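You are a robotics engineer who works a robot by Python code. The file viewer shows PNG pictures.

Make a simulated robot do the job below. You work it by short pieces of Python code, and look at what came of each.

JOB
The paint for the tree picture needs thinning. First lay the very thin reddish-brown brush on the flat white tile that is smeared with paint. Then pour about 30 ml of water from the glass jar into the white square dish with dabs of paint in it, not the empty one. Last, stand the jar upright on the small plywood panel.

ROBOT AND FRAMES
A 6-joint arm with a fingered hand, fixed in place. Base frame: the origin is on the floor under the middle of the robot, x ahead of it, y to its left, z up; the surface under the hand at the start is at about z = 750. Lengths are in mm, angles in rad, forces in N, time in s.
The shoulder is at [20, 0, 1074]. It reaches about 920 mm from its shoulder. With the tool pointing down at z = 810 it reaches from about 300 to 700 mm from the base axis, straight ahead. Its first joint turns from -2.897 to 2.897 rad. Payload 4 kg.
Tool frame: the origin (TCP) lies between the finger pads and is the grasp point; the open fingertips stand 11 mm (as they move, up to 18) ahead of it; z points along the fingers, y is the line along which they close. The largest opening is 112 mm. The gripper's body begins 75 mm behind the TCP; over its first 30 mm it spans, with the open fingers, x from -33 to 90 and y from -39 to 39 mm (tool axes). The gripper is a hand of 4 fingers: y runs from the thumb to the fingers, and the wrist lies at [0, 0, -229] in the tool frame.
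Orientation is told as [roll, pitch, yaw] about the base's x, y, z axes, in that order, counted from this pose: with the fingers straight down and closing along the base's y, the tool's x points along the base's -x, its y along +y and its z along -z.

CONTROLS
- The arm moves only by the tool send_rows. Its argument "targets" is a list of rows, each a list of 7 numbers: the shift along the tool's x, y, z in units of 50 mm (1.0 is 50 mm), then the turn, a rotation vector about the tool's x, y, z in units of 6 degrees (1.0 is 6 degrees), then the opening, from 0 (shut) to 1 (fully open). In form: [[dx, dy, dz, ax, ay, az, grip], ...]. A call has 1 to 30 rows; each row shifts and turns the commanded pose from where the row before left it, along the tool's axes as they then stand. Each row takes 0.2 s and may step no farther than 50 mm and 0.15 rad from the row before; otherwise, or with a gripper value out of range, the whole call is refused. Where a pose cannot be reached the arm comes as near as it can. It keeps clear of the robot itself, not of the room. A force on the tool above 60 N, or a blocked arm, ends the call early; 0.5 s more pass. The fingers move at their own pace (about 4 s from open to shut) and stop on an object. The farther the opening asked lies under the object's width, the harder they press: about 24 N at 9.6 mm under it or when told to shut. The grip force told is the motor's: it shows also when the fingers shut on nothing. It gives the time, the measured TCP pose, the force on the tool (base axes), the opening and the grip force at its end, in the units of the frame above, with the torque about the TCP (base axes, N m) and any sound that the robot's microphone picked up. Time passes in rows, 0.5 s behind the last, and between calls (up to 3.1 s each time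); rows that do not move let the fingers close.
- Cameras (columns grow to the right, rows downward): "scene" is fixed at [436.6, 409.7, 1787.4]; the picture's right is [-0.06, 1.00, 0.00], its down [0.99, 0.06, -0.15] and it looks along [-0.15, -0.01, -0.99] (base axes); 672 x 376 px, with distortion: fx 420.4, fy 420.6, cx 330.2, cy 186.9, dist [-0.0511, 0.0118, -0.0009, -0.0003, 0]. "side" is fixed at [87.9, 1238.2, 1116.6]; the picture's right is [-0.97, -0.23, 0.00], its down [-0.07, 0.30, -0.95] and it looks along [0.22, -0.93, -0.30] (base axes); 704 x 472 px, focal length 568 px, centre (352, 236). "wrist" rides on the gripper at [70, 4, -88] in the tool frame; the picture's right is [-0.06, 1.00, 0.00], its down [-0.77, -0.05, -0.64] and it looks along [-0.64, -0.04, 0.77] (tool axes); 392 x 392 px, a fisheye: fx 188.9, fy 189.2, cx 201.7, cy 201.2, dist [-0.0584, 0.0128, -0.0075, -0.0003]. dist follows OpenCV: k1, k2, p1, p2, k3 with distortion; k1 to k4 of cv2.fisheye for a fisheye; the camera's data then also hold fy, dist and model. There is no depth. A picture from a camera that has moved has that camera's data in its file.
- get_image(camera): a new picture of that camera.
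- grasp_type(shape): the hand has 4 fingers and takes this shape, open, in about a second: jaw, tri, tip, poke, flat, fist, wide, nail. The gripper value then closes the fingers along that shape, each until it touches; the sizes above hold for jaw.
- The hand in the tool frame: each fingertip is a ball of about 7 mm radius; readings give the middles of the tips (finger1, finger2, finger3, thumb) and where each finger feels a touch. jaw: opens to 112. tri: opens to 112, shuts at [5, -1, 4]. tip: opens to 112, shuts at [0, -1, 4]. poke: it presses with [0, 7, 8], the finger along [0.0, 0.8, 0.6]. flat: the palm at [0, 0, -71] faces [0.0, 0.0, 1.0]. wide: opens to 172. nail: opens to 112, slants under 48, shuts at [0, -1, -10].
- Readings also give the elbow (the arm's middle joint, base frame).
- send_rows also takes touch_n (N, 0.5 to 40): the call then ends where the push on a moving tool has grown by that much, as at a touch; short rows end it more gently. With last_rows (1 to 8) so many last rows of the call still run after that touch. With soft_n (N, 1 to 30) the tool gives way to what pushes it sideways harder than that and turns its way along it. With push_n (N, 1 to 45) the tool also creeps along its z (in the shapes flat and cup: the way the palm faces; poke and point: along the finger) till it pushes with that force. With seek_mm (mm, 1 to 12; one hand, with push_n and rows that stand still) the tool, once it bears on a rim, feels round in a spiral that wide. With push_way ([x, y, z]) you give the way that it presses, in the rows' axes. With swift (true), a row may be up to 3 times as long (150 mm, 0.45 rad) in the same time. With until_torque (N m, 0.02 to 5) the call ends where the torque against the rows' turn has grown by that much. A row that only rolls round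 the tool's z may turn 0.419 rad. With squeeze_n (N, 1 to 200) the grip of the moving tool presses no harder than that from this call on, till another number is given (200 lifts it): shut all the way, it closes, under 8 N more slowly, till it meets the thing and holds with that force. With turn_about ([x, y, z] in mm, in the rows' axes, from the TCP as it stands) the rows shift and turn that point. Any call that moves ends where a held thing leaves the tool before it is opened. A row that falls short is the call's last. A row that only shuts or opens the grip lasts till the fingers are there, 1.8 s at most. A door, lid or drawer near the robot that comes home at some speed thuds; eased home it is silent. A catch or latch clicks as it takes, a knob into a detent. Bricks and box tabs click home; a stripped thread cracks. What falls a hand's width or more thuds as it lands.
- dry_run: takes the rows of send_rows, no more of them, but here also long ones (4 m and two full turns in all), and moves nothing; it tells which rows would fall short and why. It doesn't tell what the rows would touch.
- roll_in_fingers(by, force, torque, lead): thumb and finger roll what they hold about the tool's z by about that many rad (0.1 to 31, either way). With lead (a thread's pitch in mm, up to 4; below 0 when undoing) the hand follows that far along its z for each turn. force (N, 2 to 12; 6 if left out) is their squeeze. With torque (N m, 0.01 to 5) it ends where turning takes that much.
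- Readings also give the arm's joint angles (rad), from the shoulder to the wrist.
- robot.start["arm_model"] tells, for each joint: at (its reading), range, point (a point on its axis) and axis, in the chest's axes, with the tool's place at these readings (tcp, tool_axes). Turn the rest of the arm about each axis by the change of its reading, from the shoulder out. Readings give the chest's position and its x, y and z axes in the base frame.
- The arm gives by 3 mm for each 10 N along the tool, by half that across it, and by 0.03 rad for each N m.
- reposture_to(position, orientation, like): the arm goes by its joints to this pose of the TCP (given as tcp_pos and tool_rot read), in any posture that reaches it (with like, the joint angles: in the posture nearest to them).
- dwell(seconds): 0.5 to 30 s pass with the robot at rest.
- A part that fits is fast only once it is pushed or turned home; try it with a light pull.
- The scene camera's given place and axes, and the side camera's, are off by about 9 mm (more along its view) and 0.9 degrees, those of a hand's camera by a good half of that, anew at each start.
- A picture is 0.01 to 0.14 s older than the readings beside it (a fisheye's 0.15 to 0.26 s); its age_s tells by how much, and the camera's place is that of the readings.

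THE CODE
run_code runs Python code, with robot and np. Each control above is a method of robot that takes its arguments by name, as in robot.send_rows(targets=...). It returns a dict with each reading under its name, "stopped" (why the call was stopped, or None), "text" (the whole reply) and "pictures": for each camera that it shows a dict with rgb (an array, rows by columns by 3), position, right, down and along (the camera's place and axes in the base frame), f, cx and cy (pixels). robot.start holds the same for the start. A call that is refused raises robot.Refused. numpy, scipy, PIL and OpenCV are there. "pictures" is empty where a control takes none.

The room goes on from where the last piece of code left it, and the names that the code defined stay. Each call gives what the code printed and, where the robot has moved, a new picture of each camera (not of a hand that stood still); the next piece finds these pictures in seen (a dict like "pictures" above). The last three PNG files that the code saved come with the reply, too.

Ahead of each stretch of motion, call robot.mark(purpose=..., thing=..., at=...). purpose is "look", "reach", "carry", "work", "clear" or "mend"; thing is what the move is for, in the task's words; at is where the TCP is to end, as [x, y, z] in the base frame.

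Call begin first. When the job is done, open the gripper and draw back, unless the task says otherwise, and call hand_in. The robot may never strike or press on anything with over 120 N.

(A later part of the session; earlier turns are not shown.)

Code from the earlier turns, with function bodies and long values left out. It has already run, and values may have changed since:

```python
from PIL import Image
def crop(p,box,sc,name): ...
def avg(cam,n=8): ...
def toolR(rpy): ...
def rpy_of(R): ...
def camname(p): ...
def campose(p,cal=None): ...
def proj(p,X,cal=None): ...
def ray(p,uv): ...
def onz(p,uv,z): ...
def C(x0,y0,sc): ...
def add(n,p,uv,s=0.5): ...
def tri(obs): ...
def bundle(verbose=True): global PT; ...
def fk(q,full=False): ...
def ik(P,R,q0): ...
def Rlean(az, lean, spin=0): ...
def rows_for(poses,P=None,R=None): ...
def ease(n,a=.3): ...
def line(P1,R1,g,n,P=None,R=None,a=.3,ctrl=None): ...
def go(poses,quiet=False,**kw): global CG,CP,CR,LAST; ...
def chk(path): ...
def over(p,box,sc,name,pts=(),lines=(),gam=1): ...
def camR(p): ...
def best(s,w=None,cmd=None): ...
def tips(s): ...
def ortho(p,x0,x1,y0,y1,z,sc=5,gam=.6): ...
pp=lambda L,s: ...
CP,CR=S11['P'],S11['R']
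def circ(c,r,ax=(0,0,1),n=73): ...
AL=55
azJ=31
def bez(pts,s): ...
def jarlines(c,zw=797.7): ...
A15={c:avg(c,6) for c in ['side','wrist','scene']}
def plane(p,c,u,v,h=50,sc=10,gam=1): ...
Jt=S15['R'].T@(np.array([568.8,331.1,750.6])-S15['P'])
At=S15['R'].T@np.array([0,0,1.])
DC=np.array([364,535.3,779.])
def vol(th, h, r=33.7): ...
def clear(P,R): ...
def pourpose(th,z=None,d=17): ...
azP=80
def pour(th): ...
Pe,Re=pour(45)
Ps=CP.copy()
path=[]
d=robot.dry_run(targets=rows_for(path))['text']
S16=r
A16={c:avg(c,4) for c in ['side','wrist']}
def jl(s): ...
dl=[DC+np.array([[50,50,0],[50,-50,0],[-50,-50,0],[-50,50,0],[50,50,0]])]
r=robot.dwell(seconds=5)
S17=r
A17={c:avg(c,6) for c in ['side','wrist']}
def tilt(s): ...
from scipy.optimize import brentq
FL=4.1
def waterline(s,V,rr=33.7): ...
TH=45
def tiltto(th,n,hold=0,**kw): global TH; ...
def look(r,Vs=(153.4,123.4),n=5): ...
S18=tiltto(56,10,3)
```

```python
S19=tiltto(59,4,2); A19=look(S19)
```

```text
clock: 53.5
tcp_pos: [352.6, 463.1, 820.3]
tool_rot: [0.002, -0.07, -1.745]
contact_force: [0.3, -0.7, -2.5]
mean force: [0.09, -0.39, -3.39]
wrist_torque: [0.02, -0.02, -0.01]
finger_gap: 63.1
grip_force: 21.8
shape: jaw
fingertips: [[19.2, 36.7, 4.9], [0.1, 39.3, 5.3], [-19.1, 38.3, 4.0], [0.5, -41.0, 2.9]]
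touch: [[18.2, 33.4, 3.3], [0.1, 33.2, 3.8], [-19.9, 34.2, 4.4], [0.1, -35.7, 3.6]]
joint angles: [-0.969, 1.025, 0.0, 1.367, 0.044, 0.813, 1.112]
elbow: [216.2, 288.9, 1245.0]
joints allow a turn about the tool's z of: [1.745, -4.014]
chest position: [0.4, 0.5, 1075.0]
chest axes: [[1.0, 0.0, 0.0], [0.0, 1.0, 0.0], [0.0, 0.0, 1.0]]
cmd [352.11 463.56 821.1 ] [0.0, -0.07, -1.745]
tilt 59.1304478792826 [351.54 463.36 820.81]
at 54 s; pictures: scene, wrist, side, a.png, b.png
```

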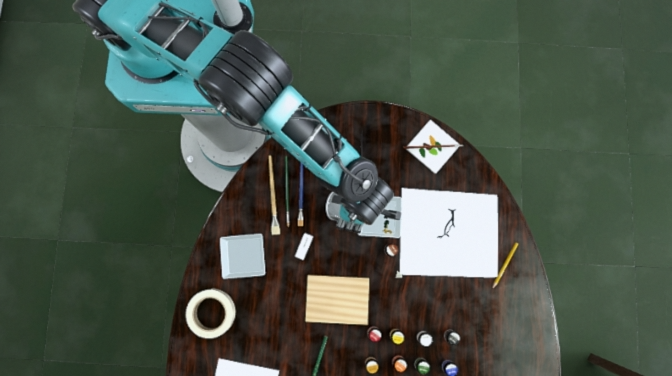

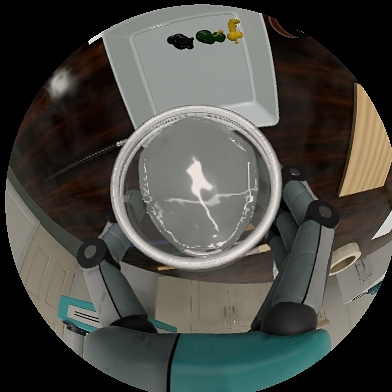

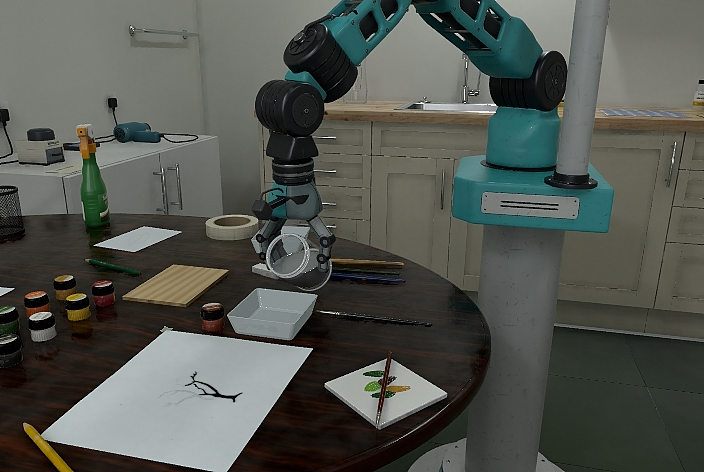

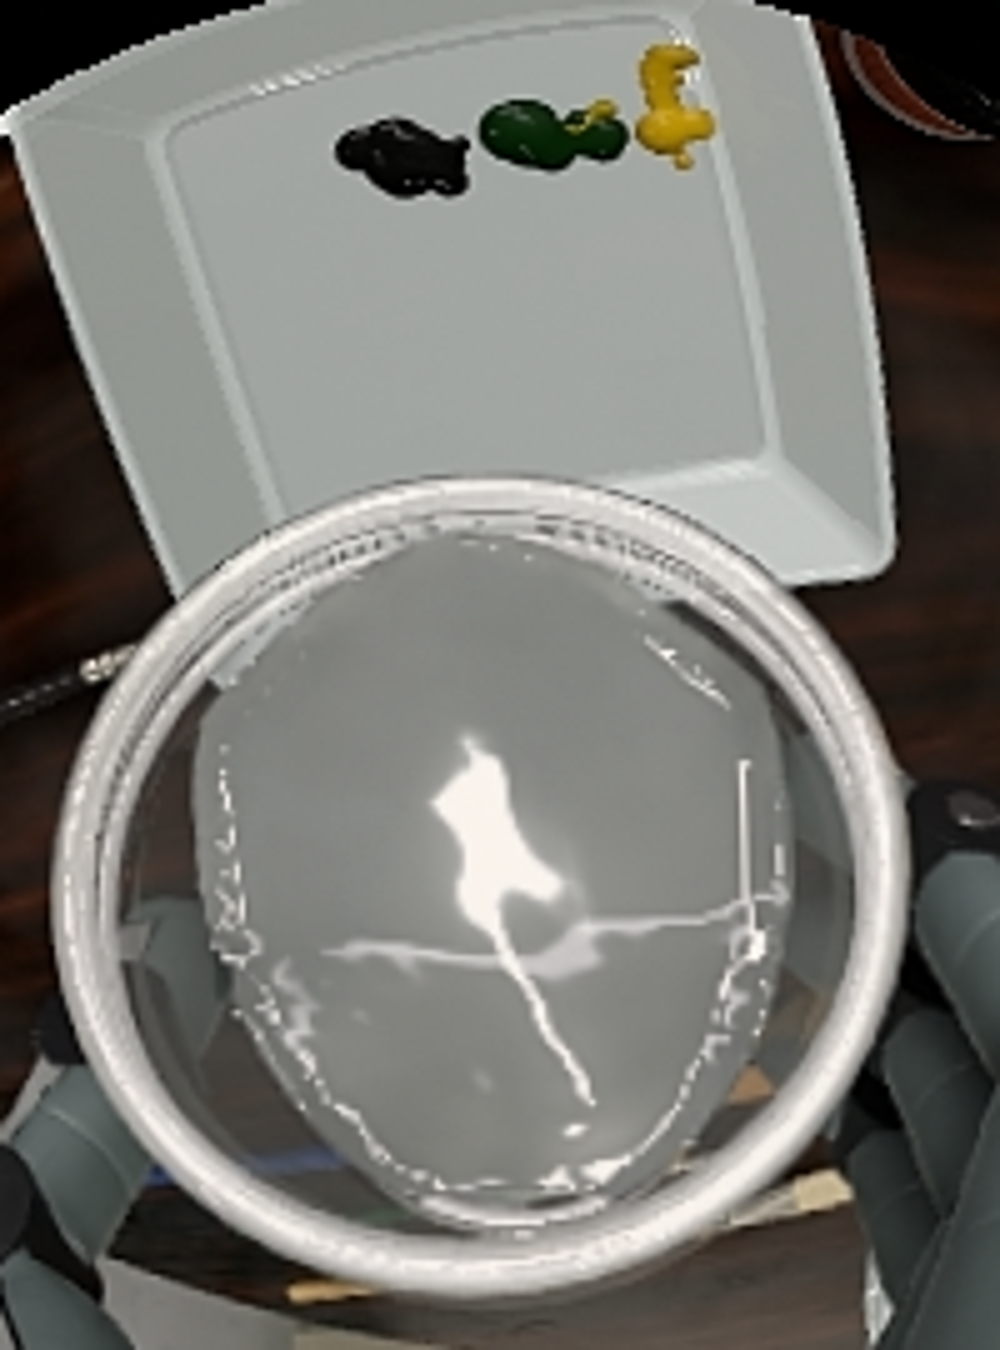

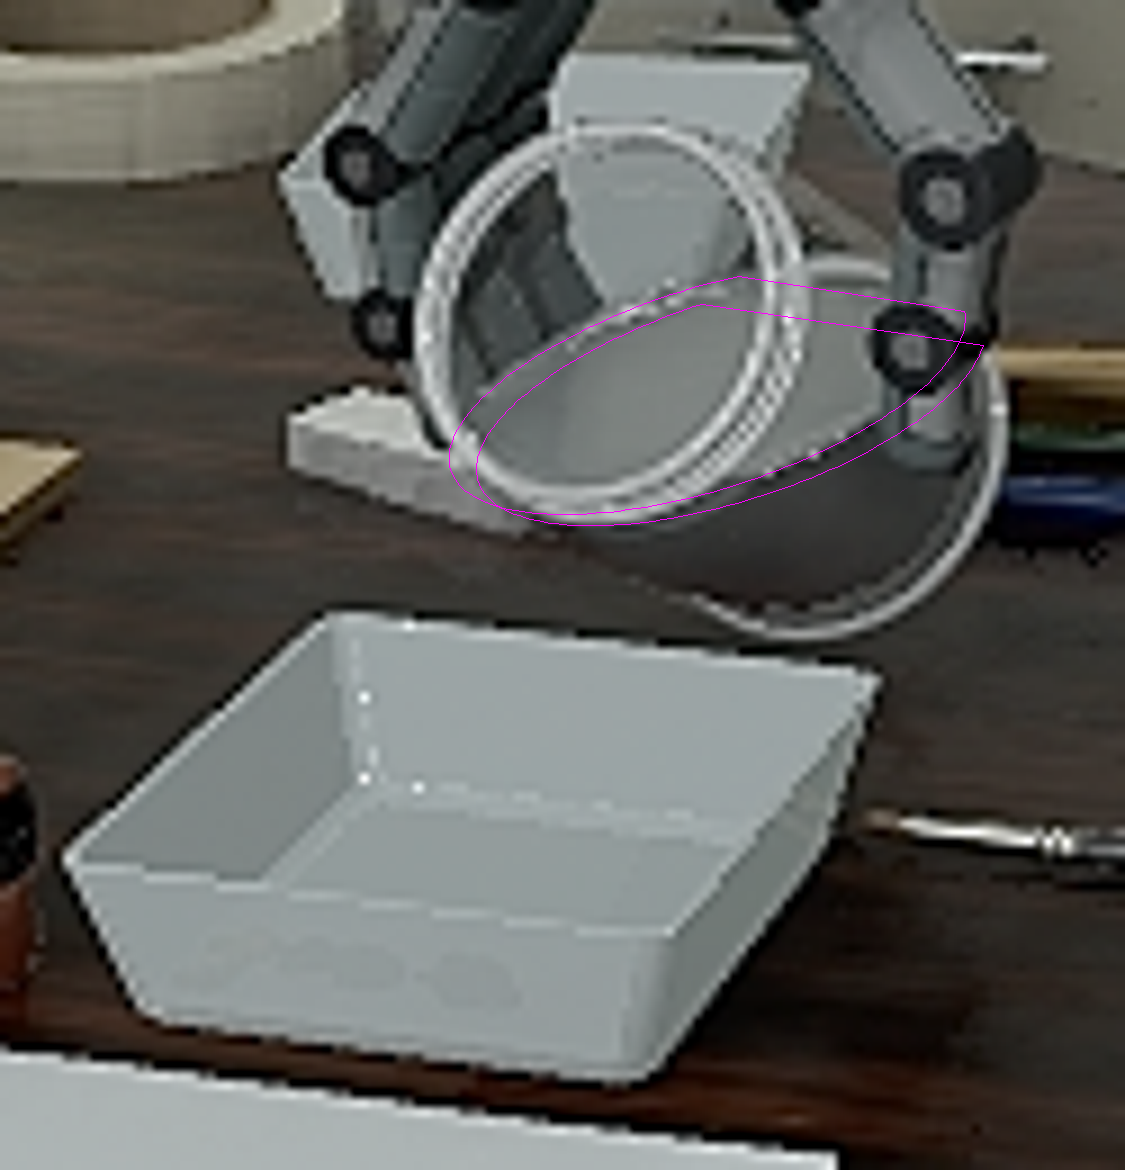

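```python
S20=tiltto(61.5,4,2); A20=look(S20)
```

```text
clock: 55.3
tcp_pos: [351.2, 465.1, 819.2]
tool_rot: [0.002, -0.11, -1.745]
contact_force: [1.3, 0.1, -2.2]
mean force: [0.79, 0.04, -3.33]
wrist_torque: [0.08, -0.03, 0.0]
finger_gap: 63.1
grip_force: 22.3
shape: jaw
fingertips: [[19.2, 36.7, 4.9], [0.1, 39.3, 5.3], [-19.1, 38.3, 4.0], [0.5, -41.0, 2.9]]
touch: [[17.6, 33.0, 3.4], [-0.3, 34.2, 4.0], [-19.4, 34.4, 5.5], [0.2, -36.1, 3.4]]
joint angles: [-0.979, 1.047, 0.0, 1.321, 0.07, 0.873, 1.101]
elbow: [216.0, 294.6, 1235.7]
joints allow a turn about the tool's z of: [1.92, -4.014]
chest position: [0.4, 0.5, 1075.0]
chest axes: [[1.0, 0.0, 0.0], [0.0, 1.0, 0.0], [0.0, 0.0, 1.0]]
cmd [352.16 463.85 821.19] [0.0, -0.113, -1.745]
tilt 61.42023141547354 [351.27 464.34 819.8 ]
at 56 s; pictures: scene, wrist, side, a.png, b.png
```

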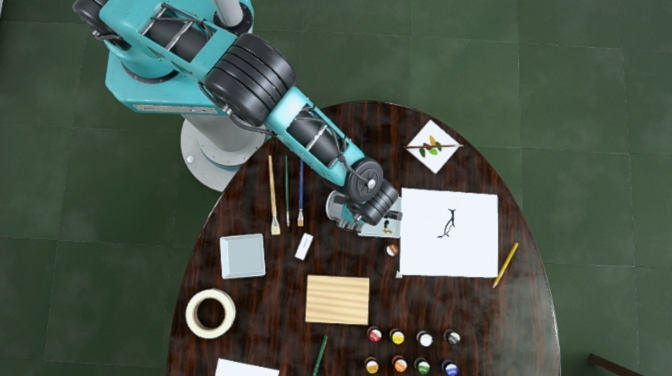

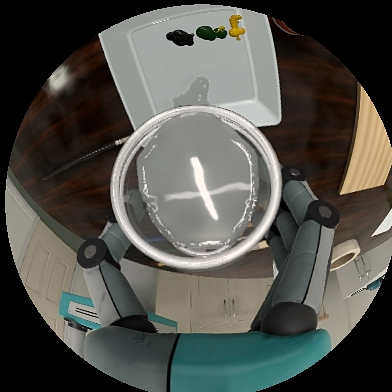

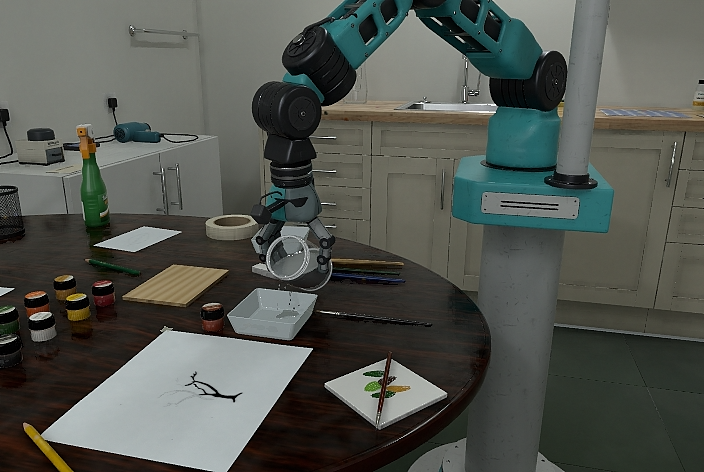

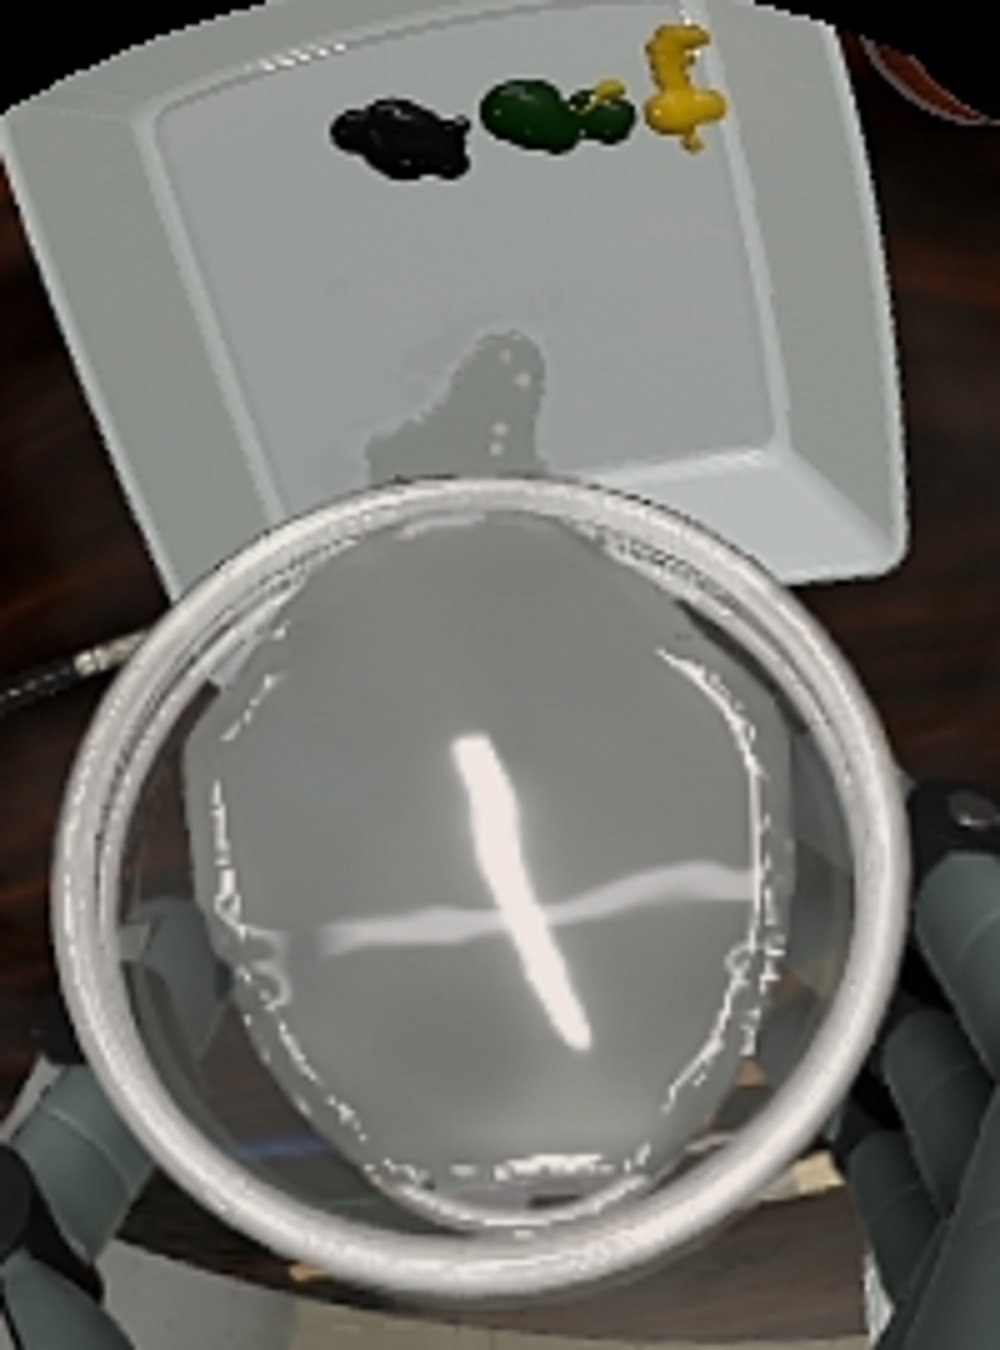

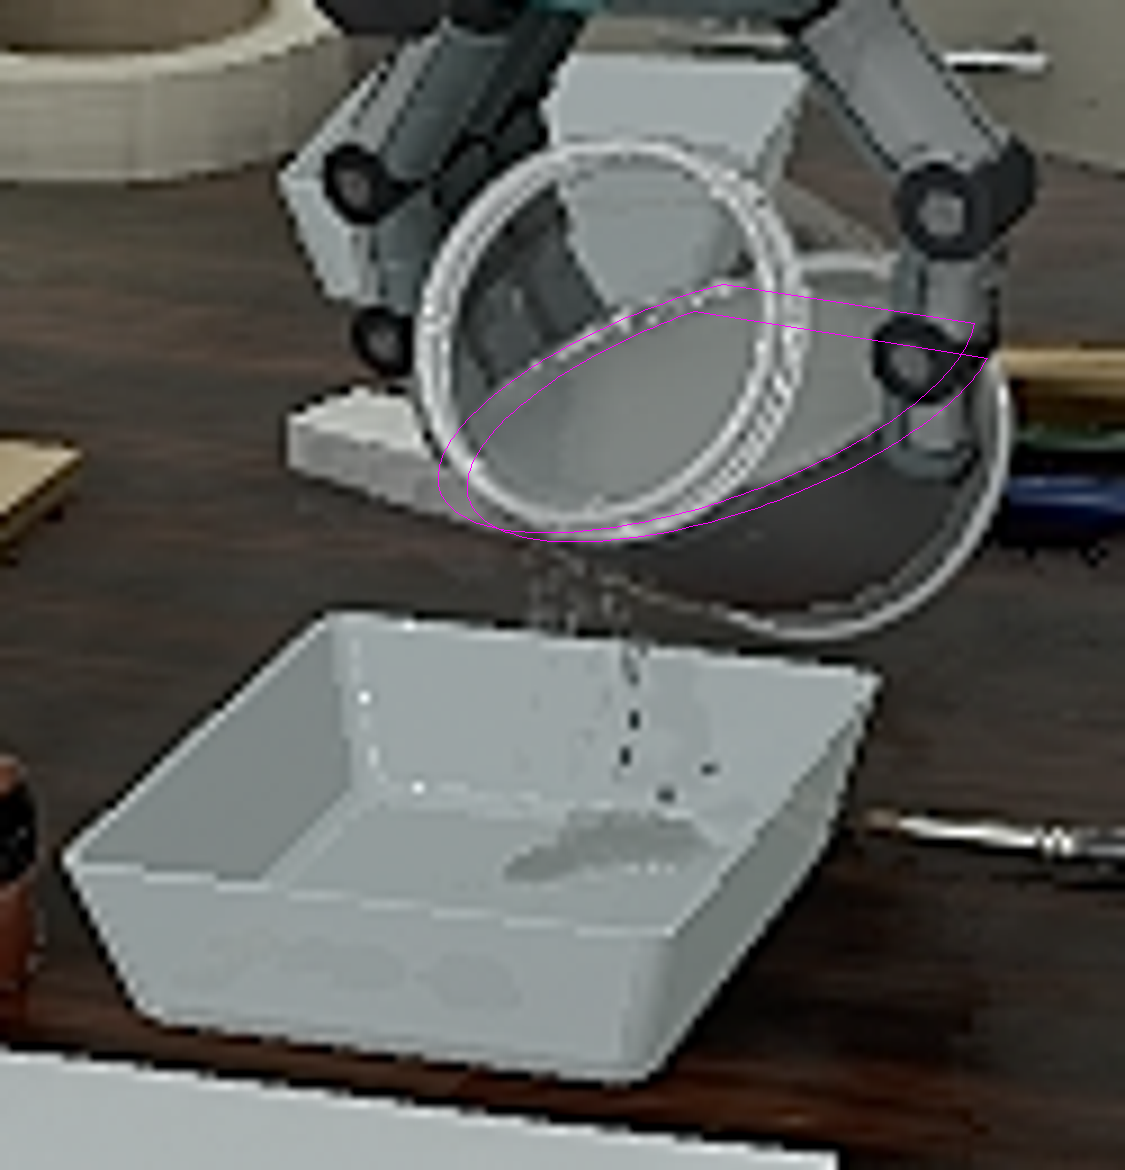

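```python
def pour2(th): return pourpose(th,np.interp(th,[30,35,40,45,50,53,58,63,66,70],[876,866,853,843,834.5,830,823.5,817.5,814.5,811]),8)
print([clear(*pour2(t)) for t in (45,50,55,62,64,66,68)])
p,R=pour2(62); TH=62
ps=line(p,R,0.,7,a=.5)
S21=go(ps+[ps[-1]]*3); A21=look(S21,n=1)
```

```text
[(np.float64(8.8), np.float64(23.7), np.float64(81.2)), (np.float64(8.9), np.float64(20.8), np.float64(76.9)), (np.float64(9.0), np.float64(19.9), np.float64(73.7)), (np.float64(9.1), np.float64(20.5), np.float64(69.4)), (np.float64(9.1), np.float64(21.1), np.float64(68.2)), (np.float64(9.2), np.float64(21.9), np.float64(67.1)), (np.float64(9.5), np.float64(23.1), np.float64(66.1))]
clock: 58.1
tcp_pos: [354.2, 476.3, 826.6]
tool_rot: [0.002, -0.117, -1.744]
contact_force: [-0.2, 0.5, -2.7]
mean force: [0.04, 0.28, -2.83]
wrist_torque: [-0.02, 0.02, 0.0]
finger_gap: 63.1
grip_force: 22.4
shape: jaw
fingertips: [[19.2, 36.7, 4.9], [0.1, 39.3, 5.3], [-19.1, 38.3, 4.0], [0.5, -41.0, 2.9]]
touch: [[18.2, 33.7, 3.8], [0.1, 33.3, 3.3], [-19.1, 34.6, 5.0], [0.2, -35.5, 2.9]]
joint angles: [-0.988, 1.065, 0.0, 1.248, 0.082, 0.934, 1.098]
elbow: [216.4, 299.3, 1232.1]
joints allow a turn about the tool's z of: [1.92, -4.014]
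chest position: [0.4, 0.5, 1075.0]
chest axes: [[1.0, 0.0, 0.0], [0.0, 1.0, 0.0], [0.0, 0.0, 1.0]]
cmd [354.08 474.75 827.01] [0.0, -0.122, -1.745]
tilt 61.8309739357383 [354.2  475.48 826.64]
at 58 s; pictures: scene, wrist, side, a.png, b.png
```

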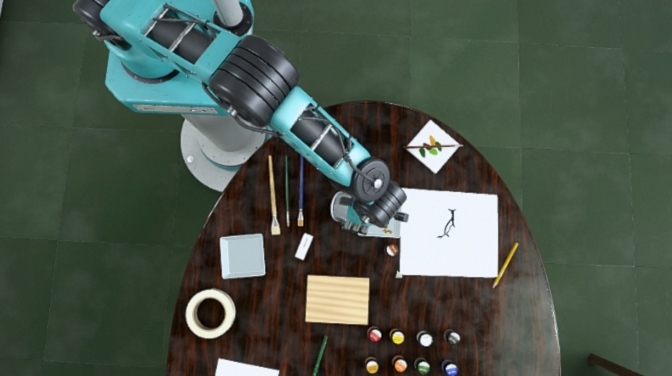

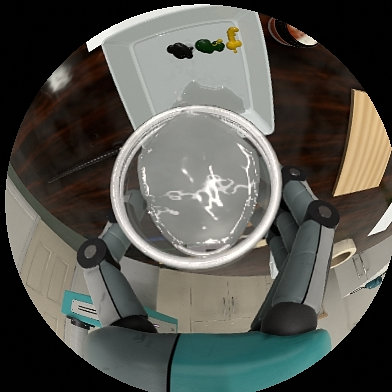

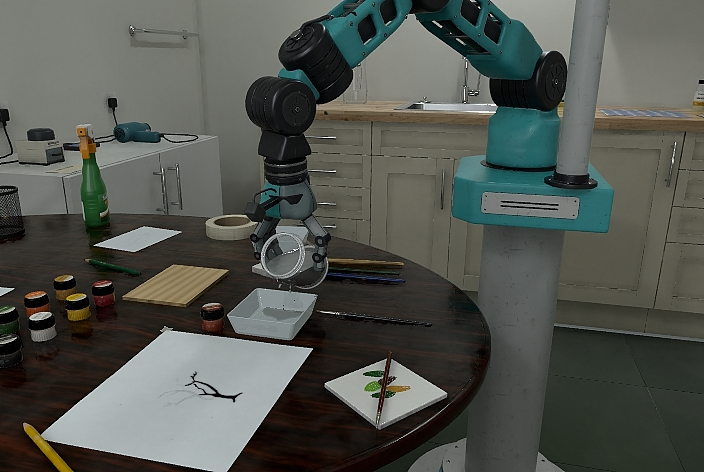

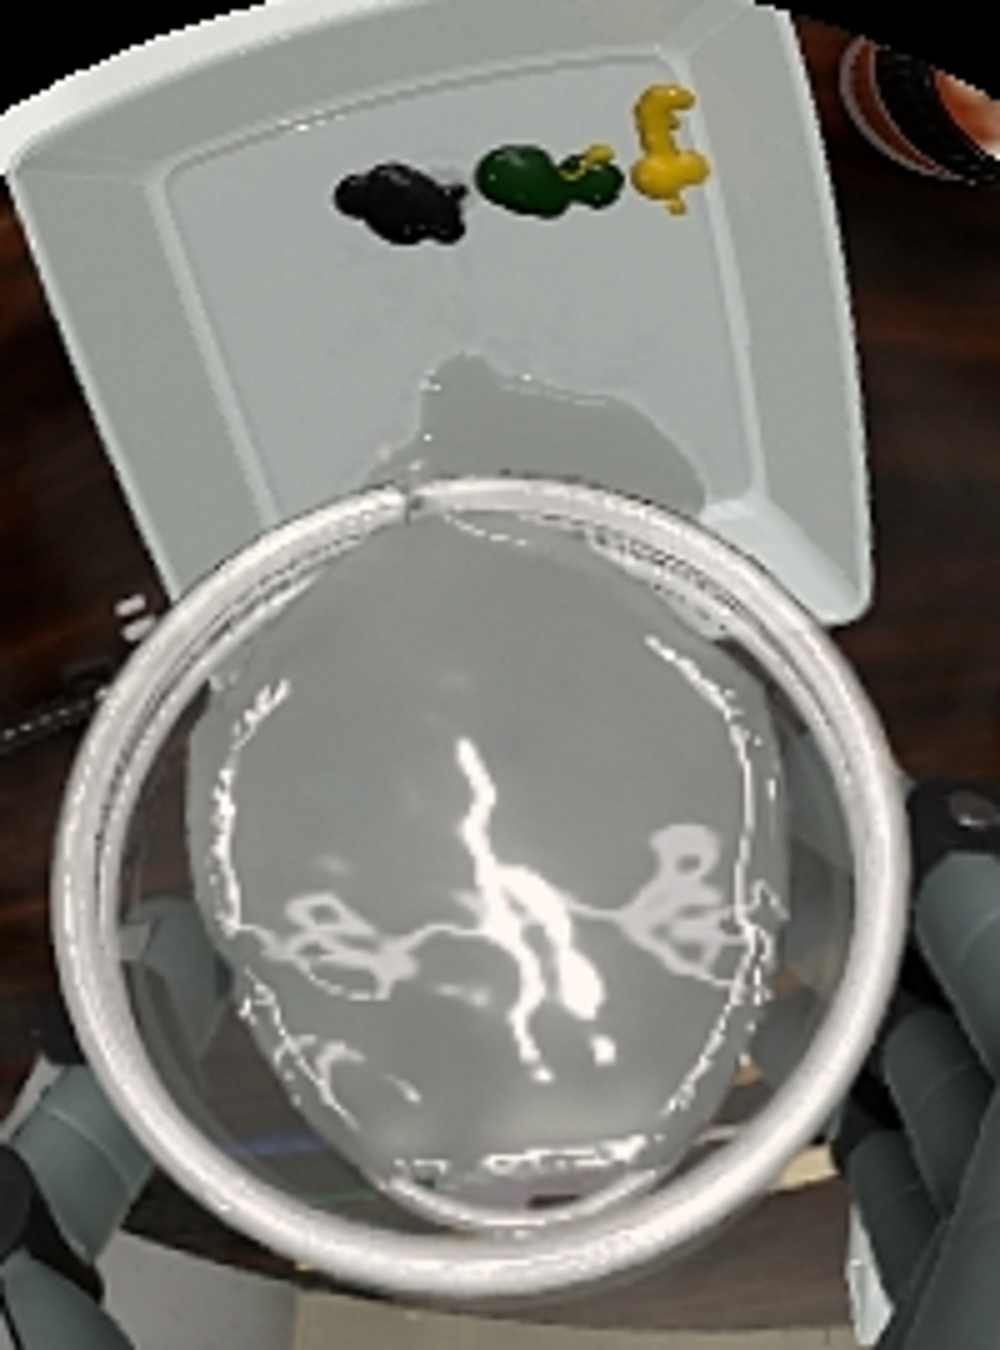

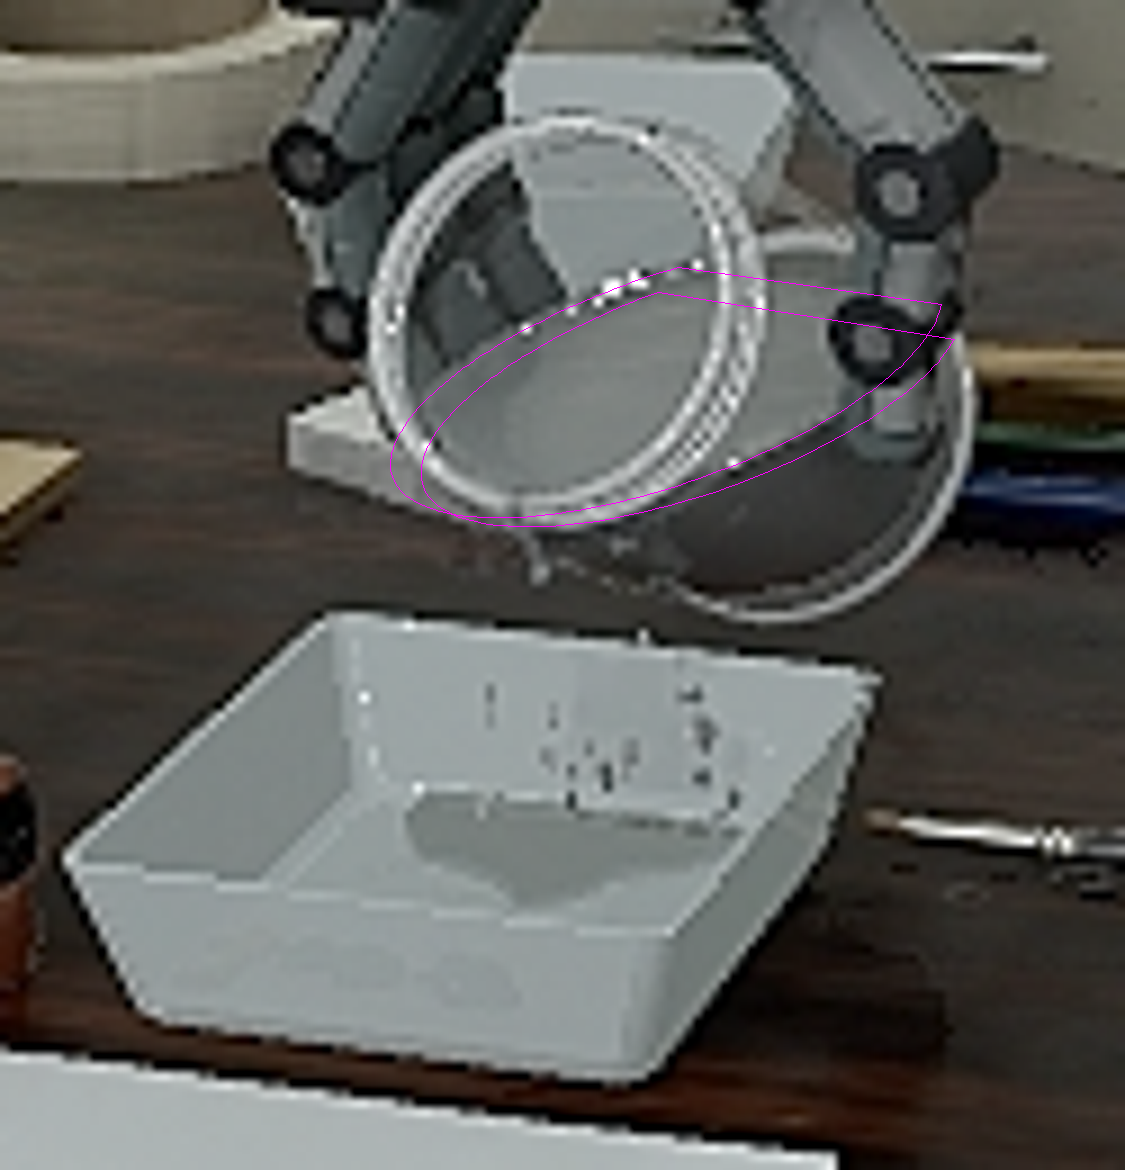

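```python
def dif(a,b,box,sc,name,k=4):
    A=a['rgb'].astype(float); Bb=b['rgb'].astype(float)
    d=np.clip(128+k*(A-Bb),0,255).astype(np.uint8); g=(255*(A/255)**.6).astype(np.uint8)
    ims=[np.array(Image.fromarray(x).crop(box).resize(((box[2]-box[0])*sc,(box[3]-box[1])*sc),Image.BICUBIC)) for x in (g,d)]
    Image.fromarray(np.vstack(ims)).save(name)
dif(seen['side'],A15['side'],(200,255,400,355),7,'a.png')
dif(seen['scene'],A15['scene'],(300,170,440,260),8,'b.png')
over(seen['wrist'],(40,20,320,270),4,'c.png',gam=.7)
```

```text
at 58 s; pictures: a.png, b.png, c.png
```

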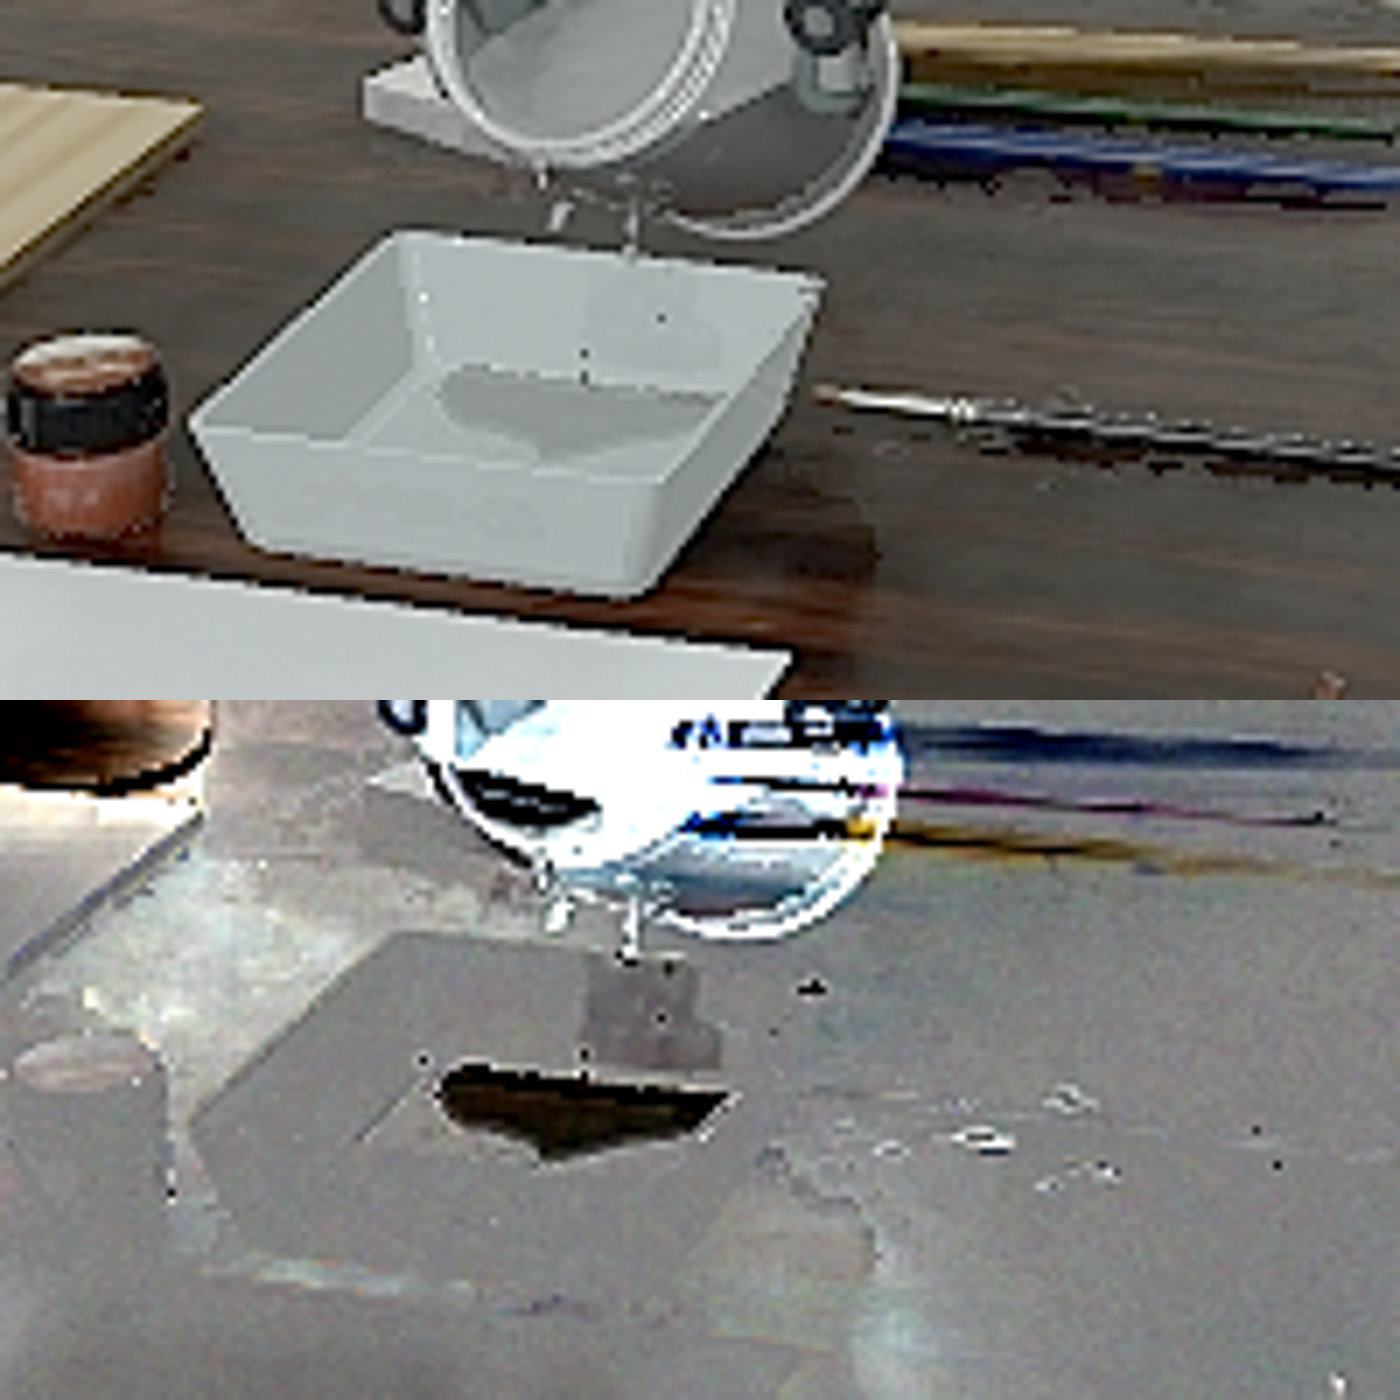

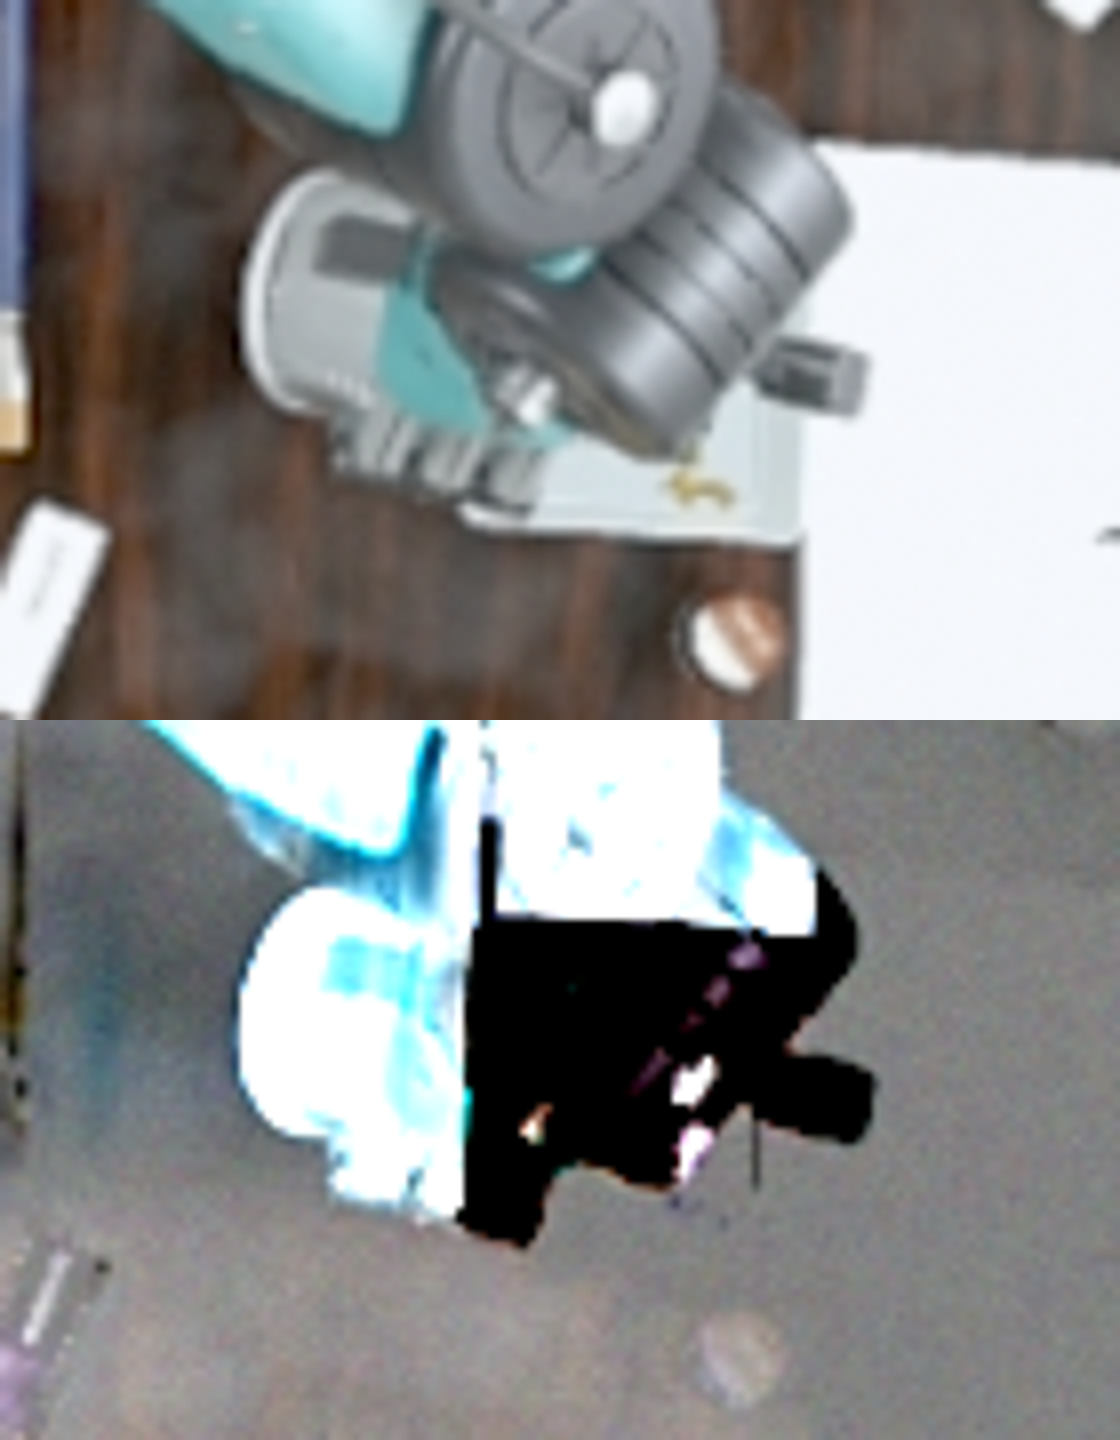

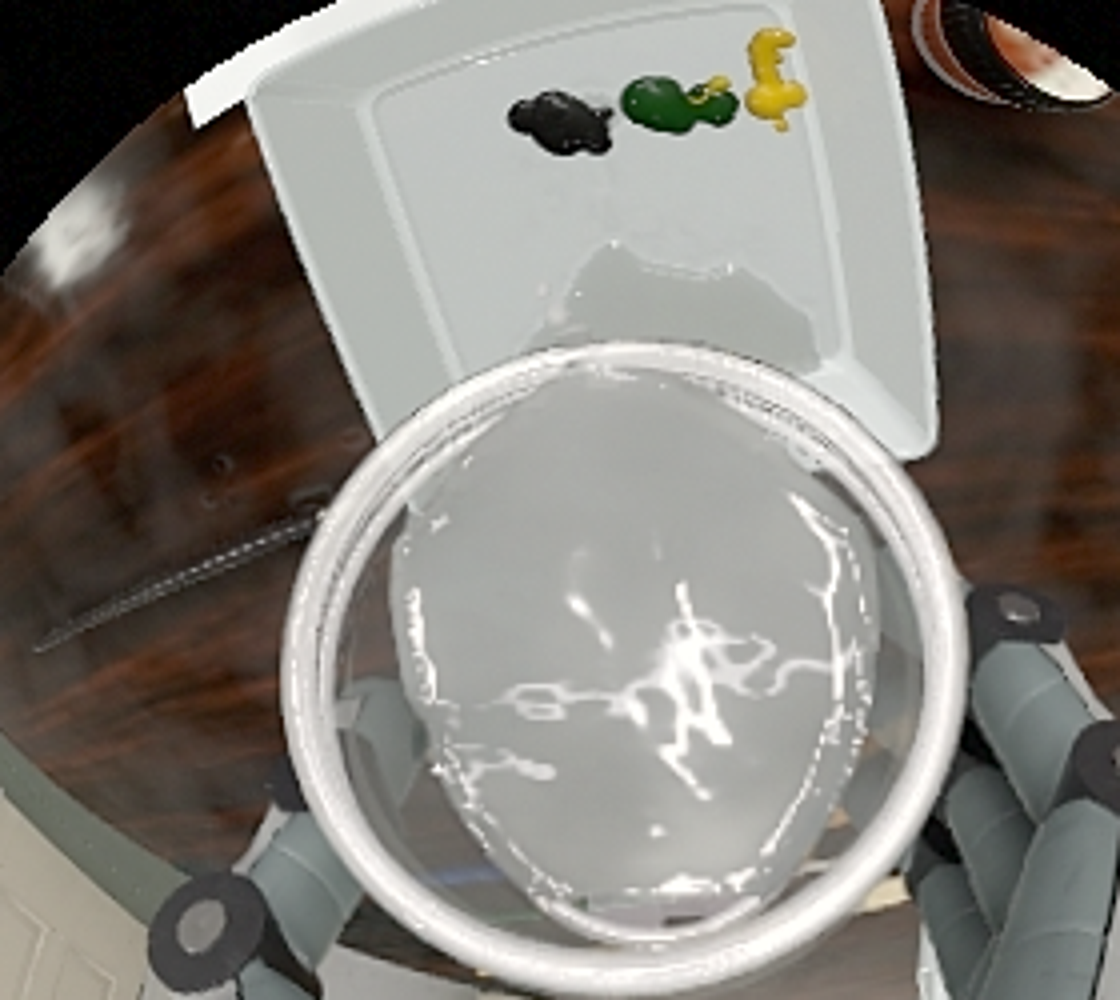

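```python
ths=[40,45,50,55,58,62,64,66,68,70]
zs=[next(z for z in np.arange(800,900,.5) if min(clear(*pourpose(t,z,-4)))>=7.5) for t in ths]; print(zs)
def pour3(th): return pourpose(th,np.interp(th,ths,zs),-4)
def sim(prof,k,th0,V=5.5):
    out=[]
    for t in np.arange(0,6,.01):
        th=np.interp(t-.25,np.arange(len(prof))*.2,prof); h=max(0,((th-th0)*5.6-V)/5.3); Q=k*h*h; V+=Q*.01; out.append((V,Q))
    return np.array(out)
prof=[62,62.4,63.2,64.2,65.1,65.7,66.2,66.6,67,67.3,67.5]
for k,th0 in [(.25,59.3),(.53,59.9),(1.1,60.2)]:
    o=sim(prof,k,th0); print(k,o[::50,0],o[:,1].max().round(1))
for nm,(s,a) in zip('abc',[(S19,A19['wrist']),(S20,A20['wrist']),(S21,A21['wrist'])]):
    over(a,(130,180,270,265),9,nm+'.png',lines=[np.vstack([waterline(s,V)]*2) for V in (153.4,123.4)])
```

```text
[np.float64(861.0), np.float64(853.5), np.float64(843.0), np.float64(834.0), np.float64(829.5), np.float64(823.5), np.float64(821.0), np.float64(818.0), np.float64(815.5), np.float64(813.0)]
0.25 [ 5.51  5.97  7.51 10.7  14.55 18.33 21.35 23.78 25.77 27.43 28.84 30.04] 8.0
0.53 [ 5.51  5.95  8.09 12.71 17.87 22.45 25.66 27.99 29.76 31.14 32.25 33.17] 10.5
1.1 [ 5.51  6.04  9.29 15.82 22.14 27.06 30.01 31.92 33.26 34.25 35.02 35.62] 13.5
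at 58 s; pictures: a.png, b.png, c.png
```

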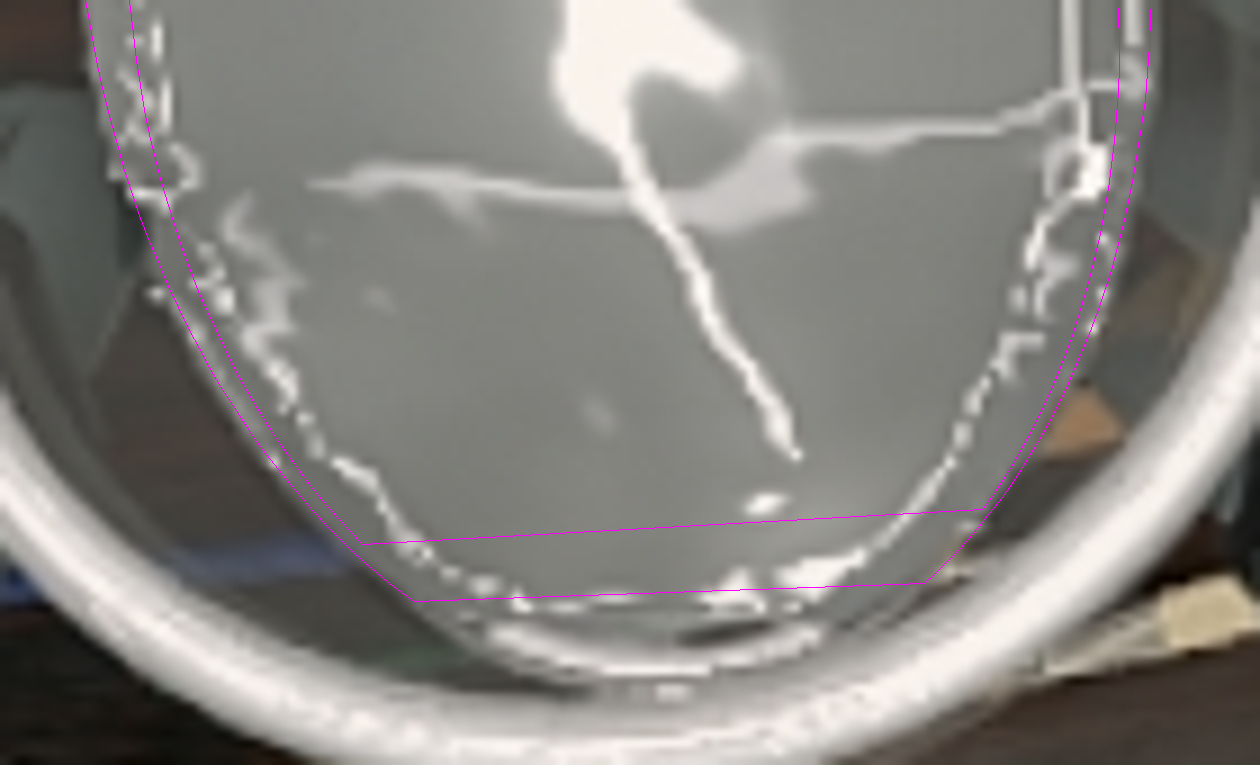

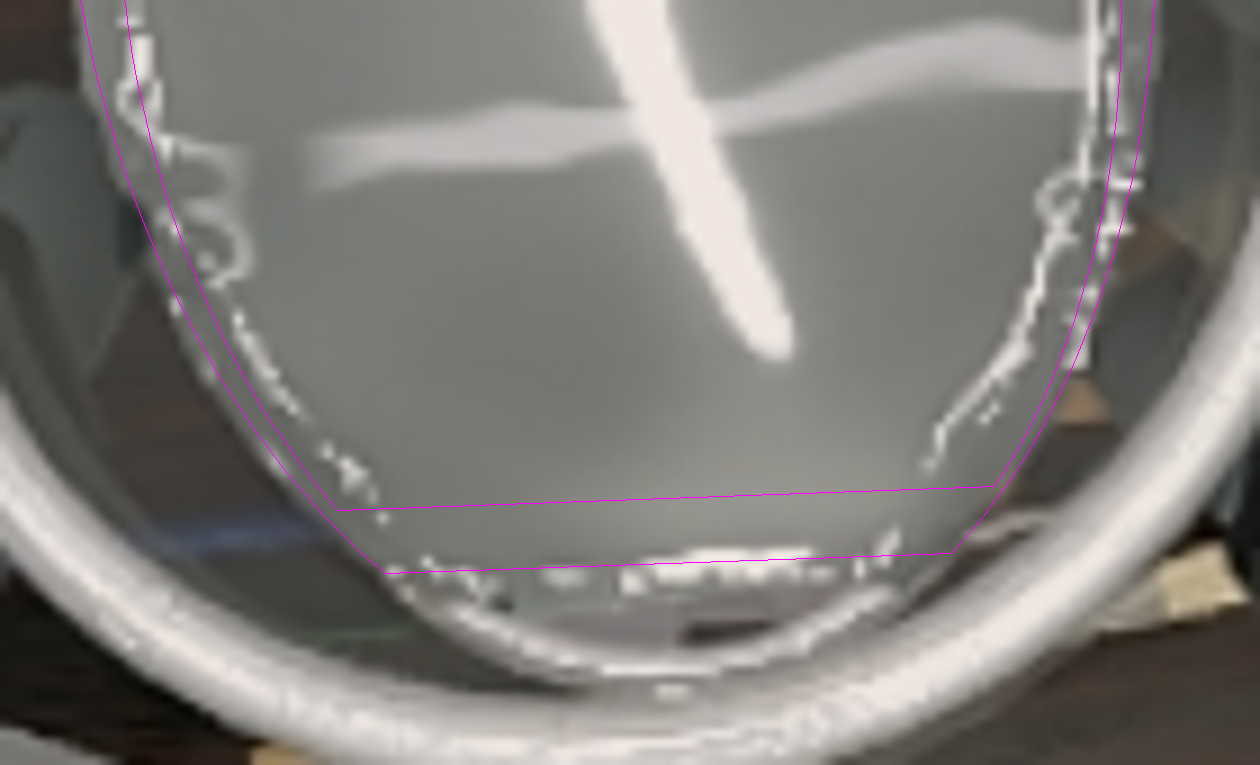

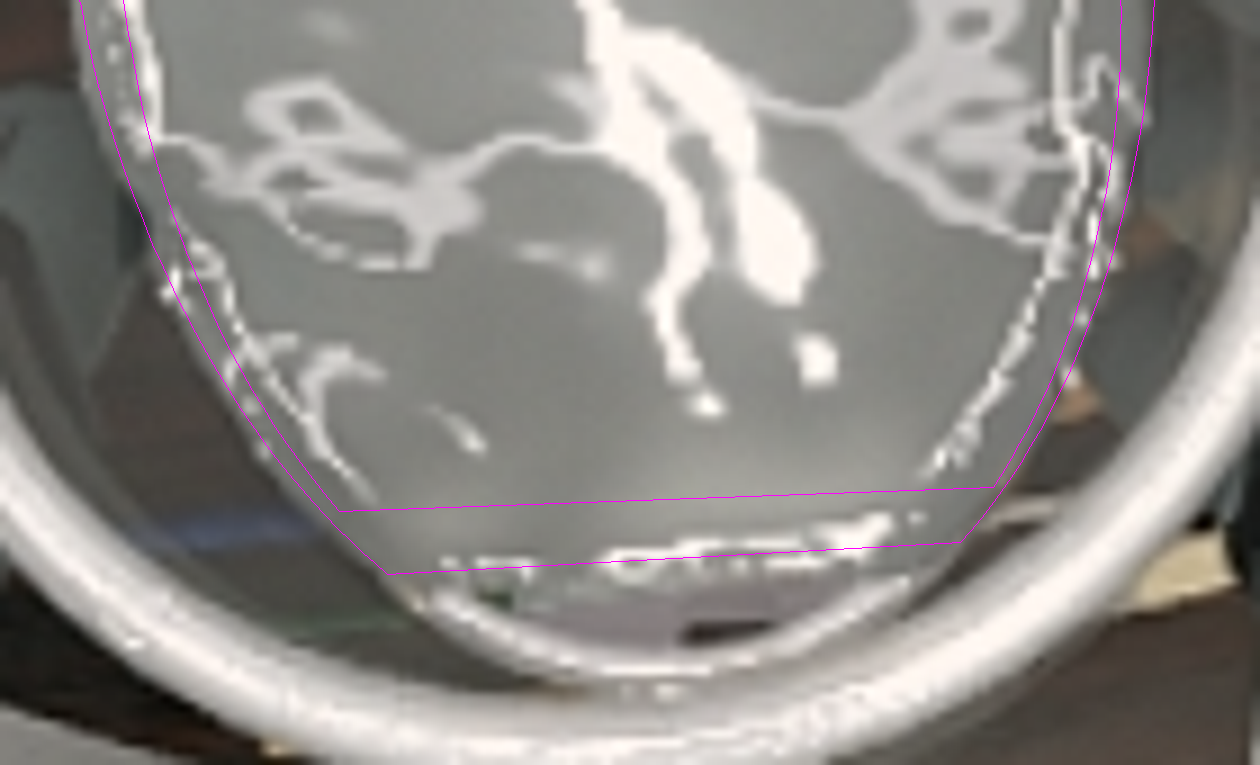

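```python
bl=np.r_[ease(6,.5),np.ones(4)]
ps=[]
for th,b in zip(prof[1:],bl):
    pa,R=pour2(th); pb,_=pour3(th); ps.append(((1-b)*pa+b*pb,R,0.))
TH=67.5
def look2(r,Vs=(153.4,138.4,123.4)):
    A={c:(r['pictures'][c] if c in r['pictures'] else avg(c,1)) for c in ['side','wrist']}; best(r,A['wrist']); print('tilt',tilt(r),r['P'],A['wrist']['age_s'])
    over(A['wrist'],(100,10,300,280),5,'a.png')
    over(A['side'],(220,220,345,350),9,'b.png',gam=.8)
    over(A['wrist'],(130,180,270,265),9,'c.png',lines=[np.vstack([waterline(r,V)]*2) for V in Vs])
    return A
S22=go(ps); A22=look2(S22)
```

```text
clock: 64.1
tcp_pos: [355.7, 488.9, 829.0]
tool_rot: [0.003, -0.215, -1.747]
contact_force: [-0.1, 0.4, -2.7]
wrist_torque: [0.05, -0.01, 0.0]
finger_gap: 63.1
grip_force: 22.1
shape: jaw
fingertips: [[19.2, 36.7, 4.9], [0.1, 39.3, 5.3], [-19.1, 38.3, 4.0], [0.5, -41.0, 2.9]]
touch: [[17.9, 31.9, 3.1], [0.0, 33.6, 3.9], [-18.9, 35.0, 4.6], [-0.4, -35.6, 2.5]]
joint angles: [-1.025, 1.155, 0.0, 1.033, 0.194, 1.145, 1.03]
elbow: [214.4, 318.3, 1196.5]
joints allow a turn about the tool's z of: [1.92, -4.014]
chest position: [0.4, 0.6, 1075.0]
chest axes: [[1.0, 0.0, 0.0], [0.0, 1.0, -0.0001], [0.0, 0.0001, 1.0]]
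cmd [356.35 487.59 829.51] [0.0, -0.218, -1.745]
tilt 67.36154583387705 [355.46 488.69 829.83] 0.225
at 64 s; pictures: scene, wrist, side, a.png, b.png, c.png
```

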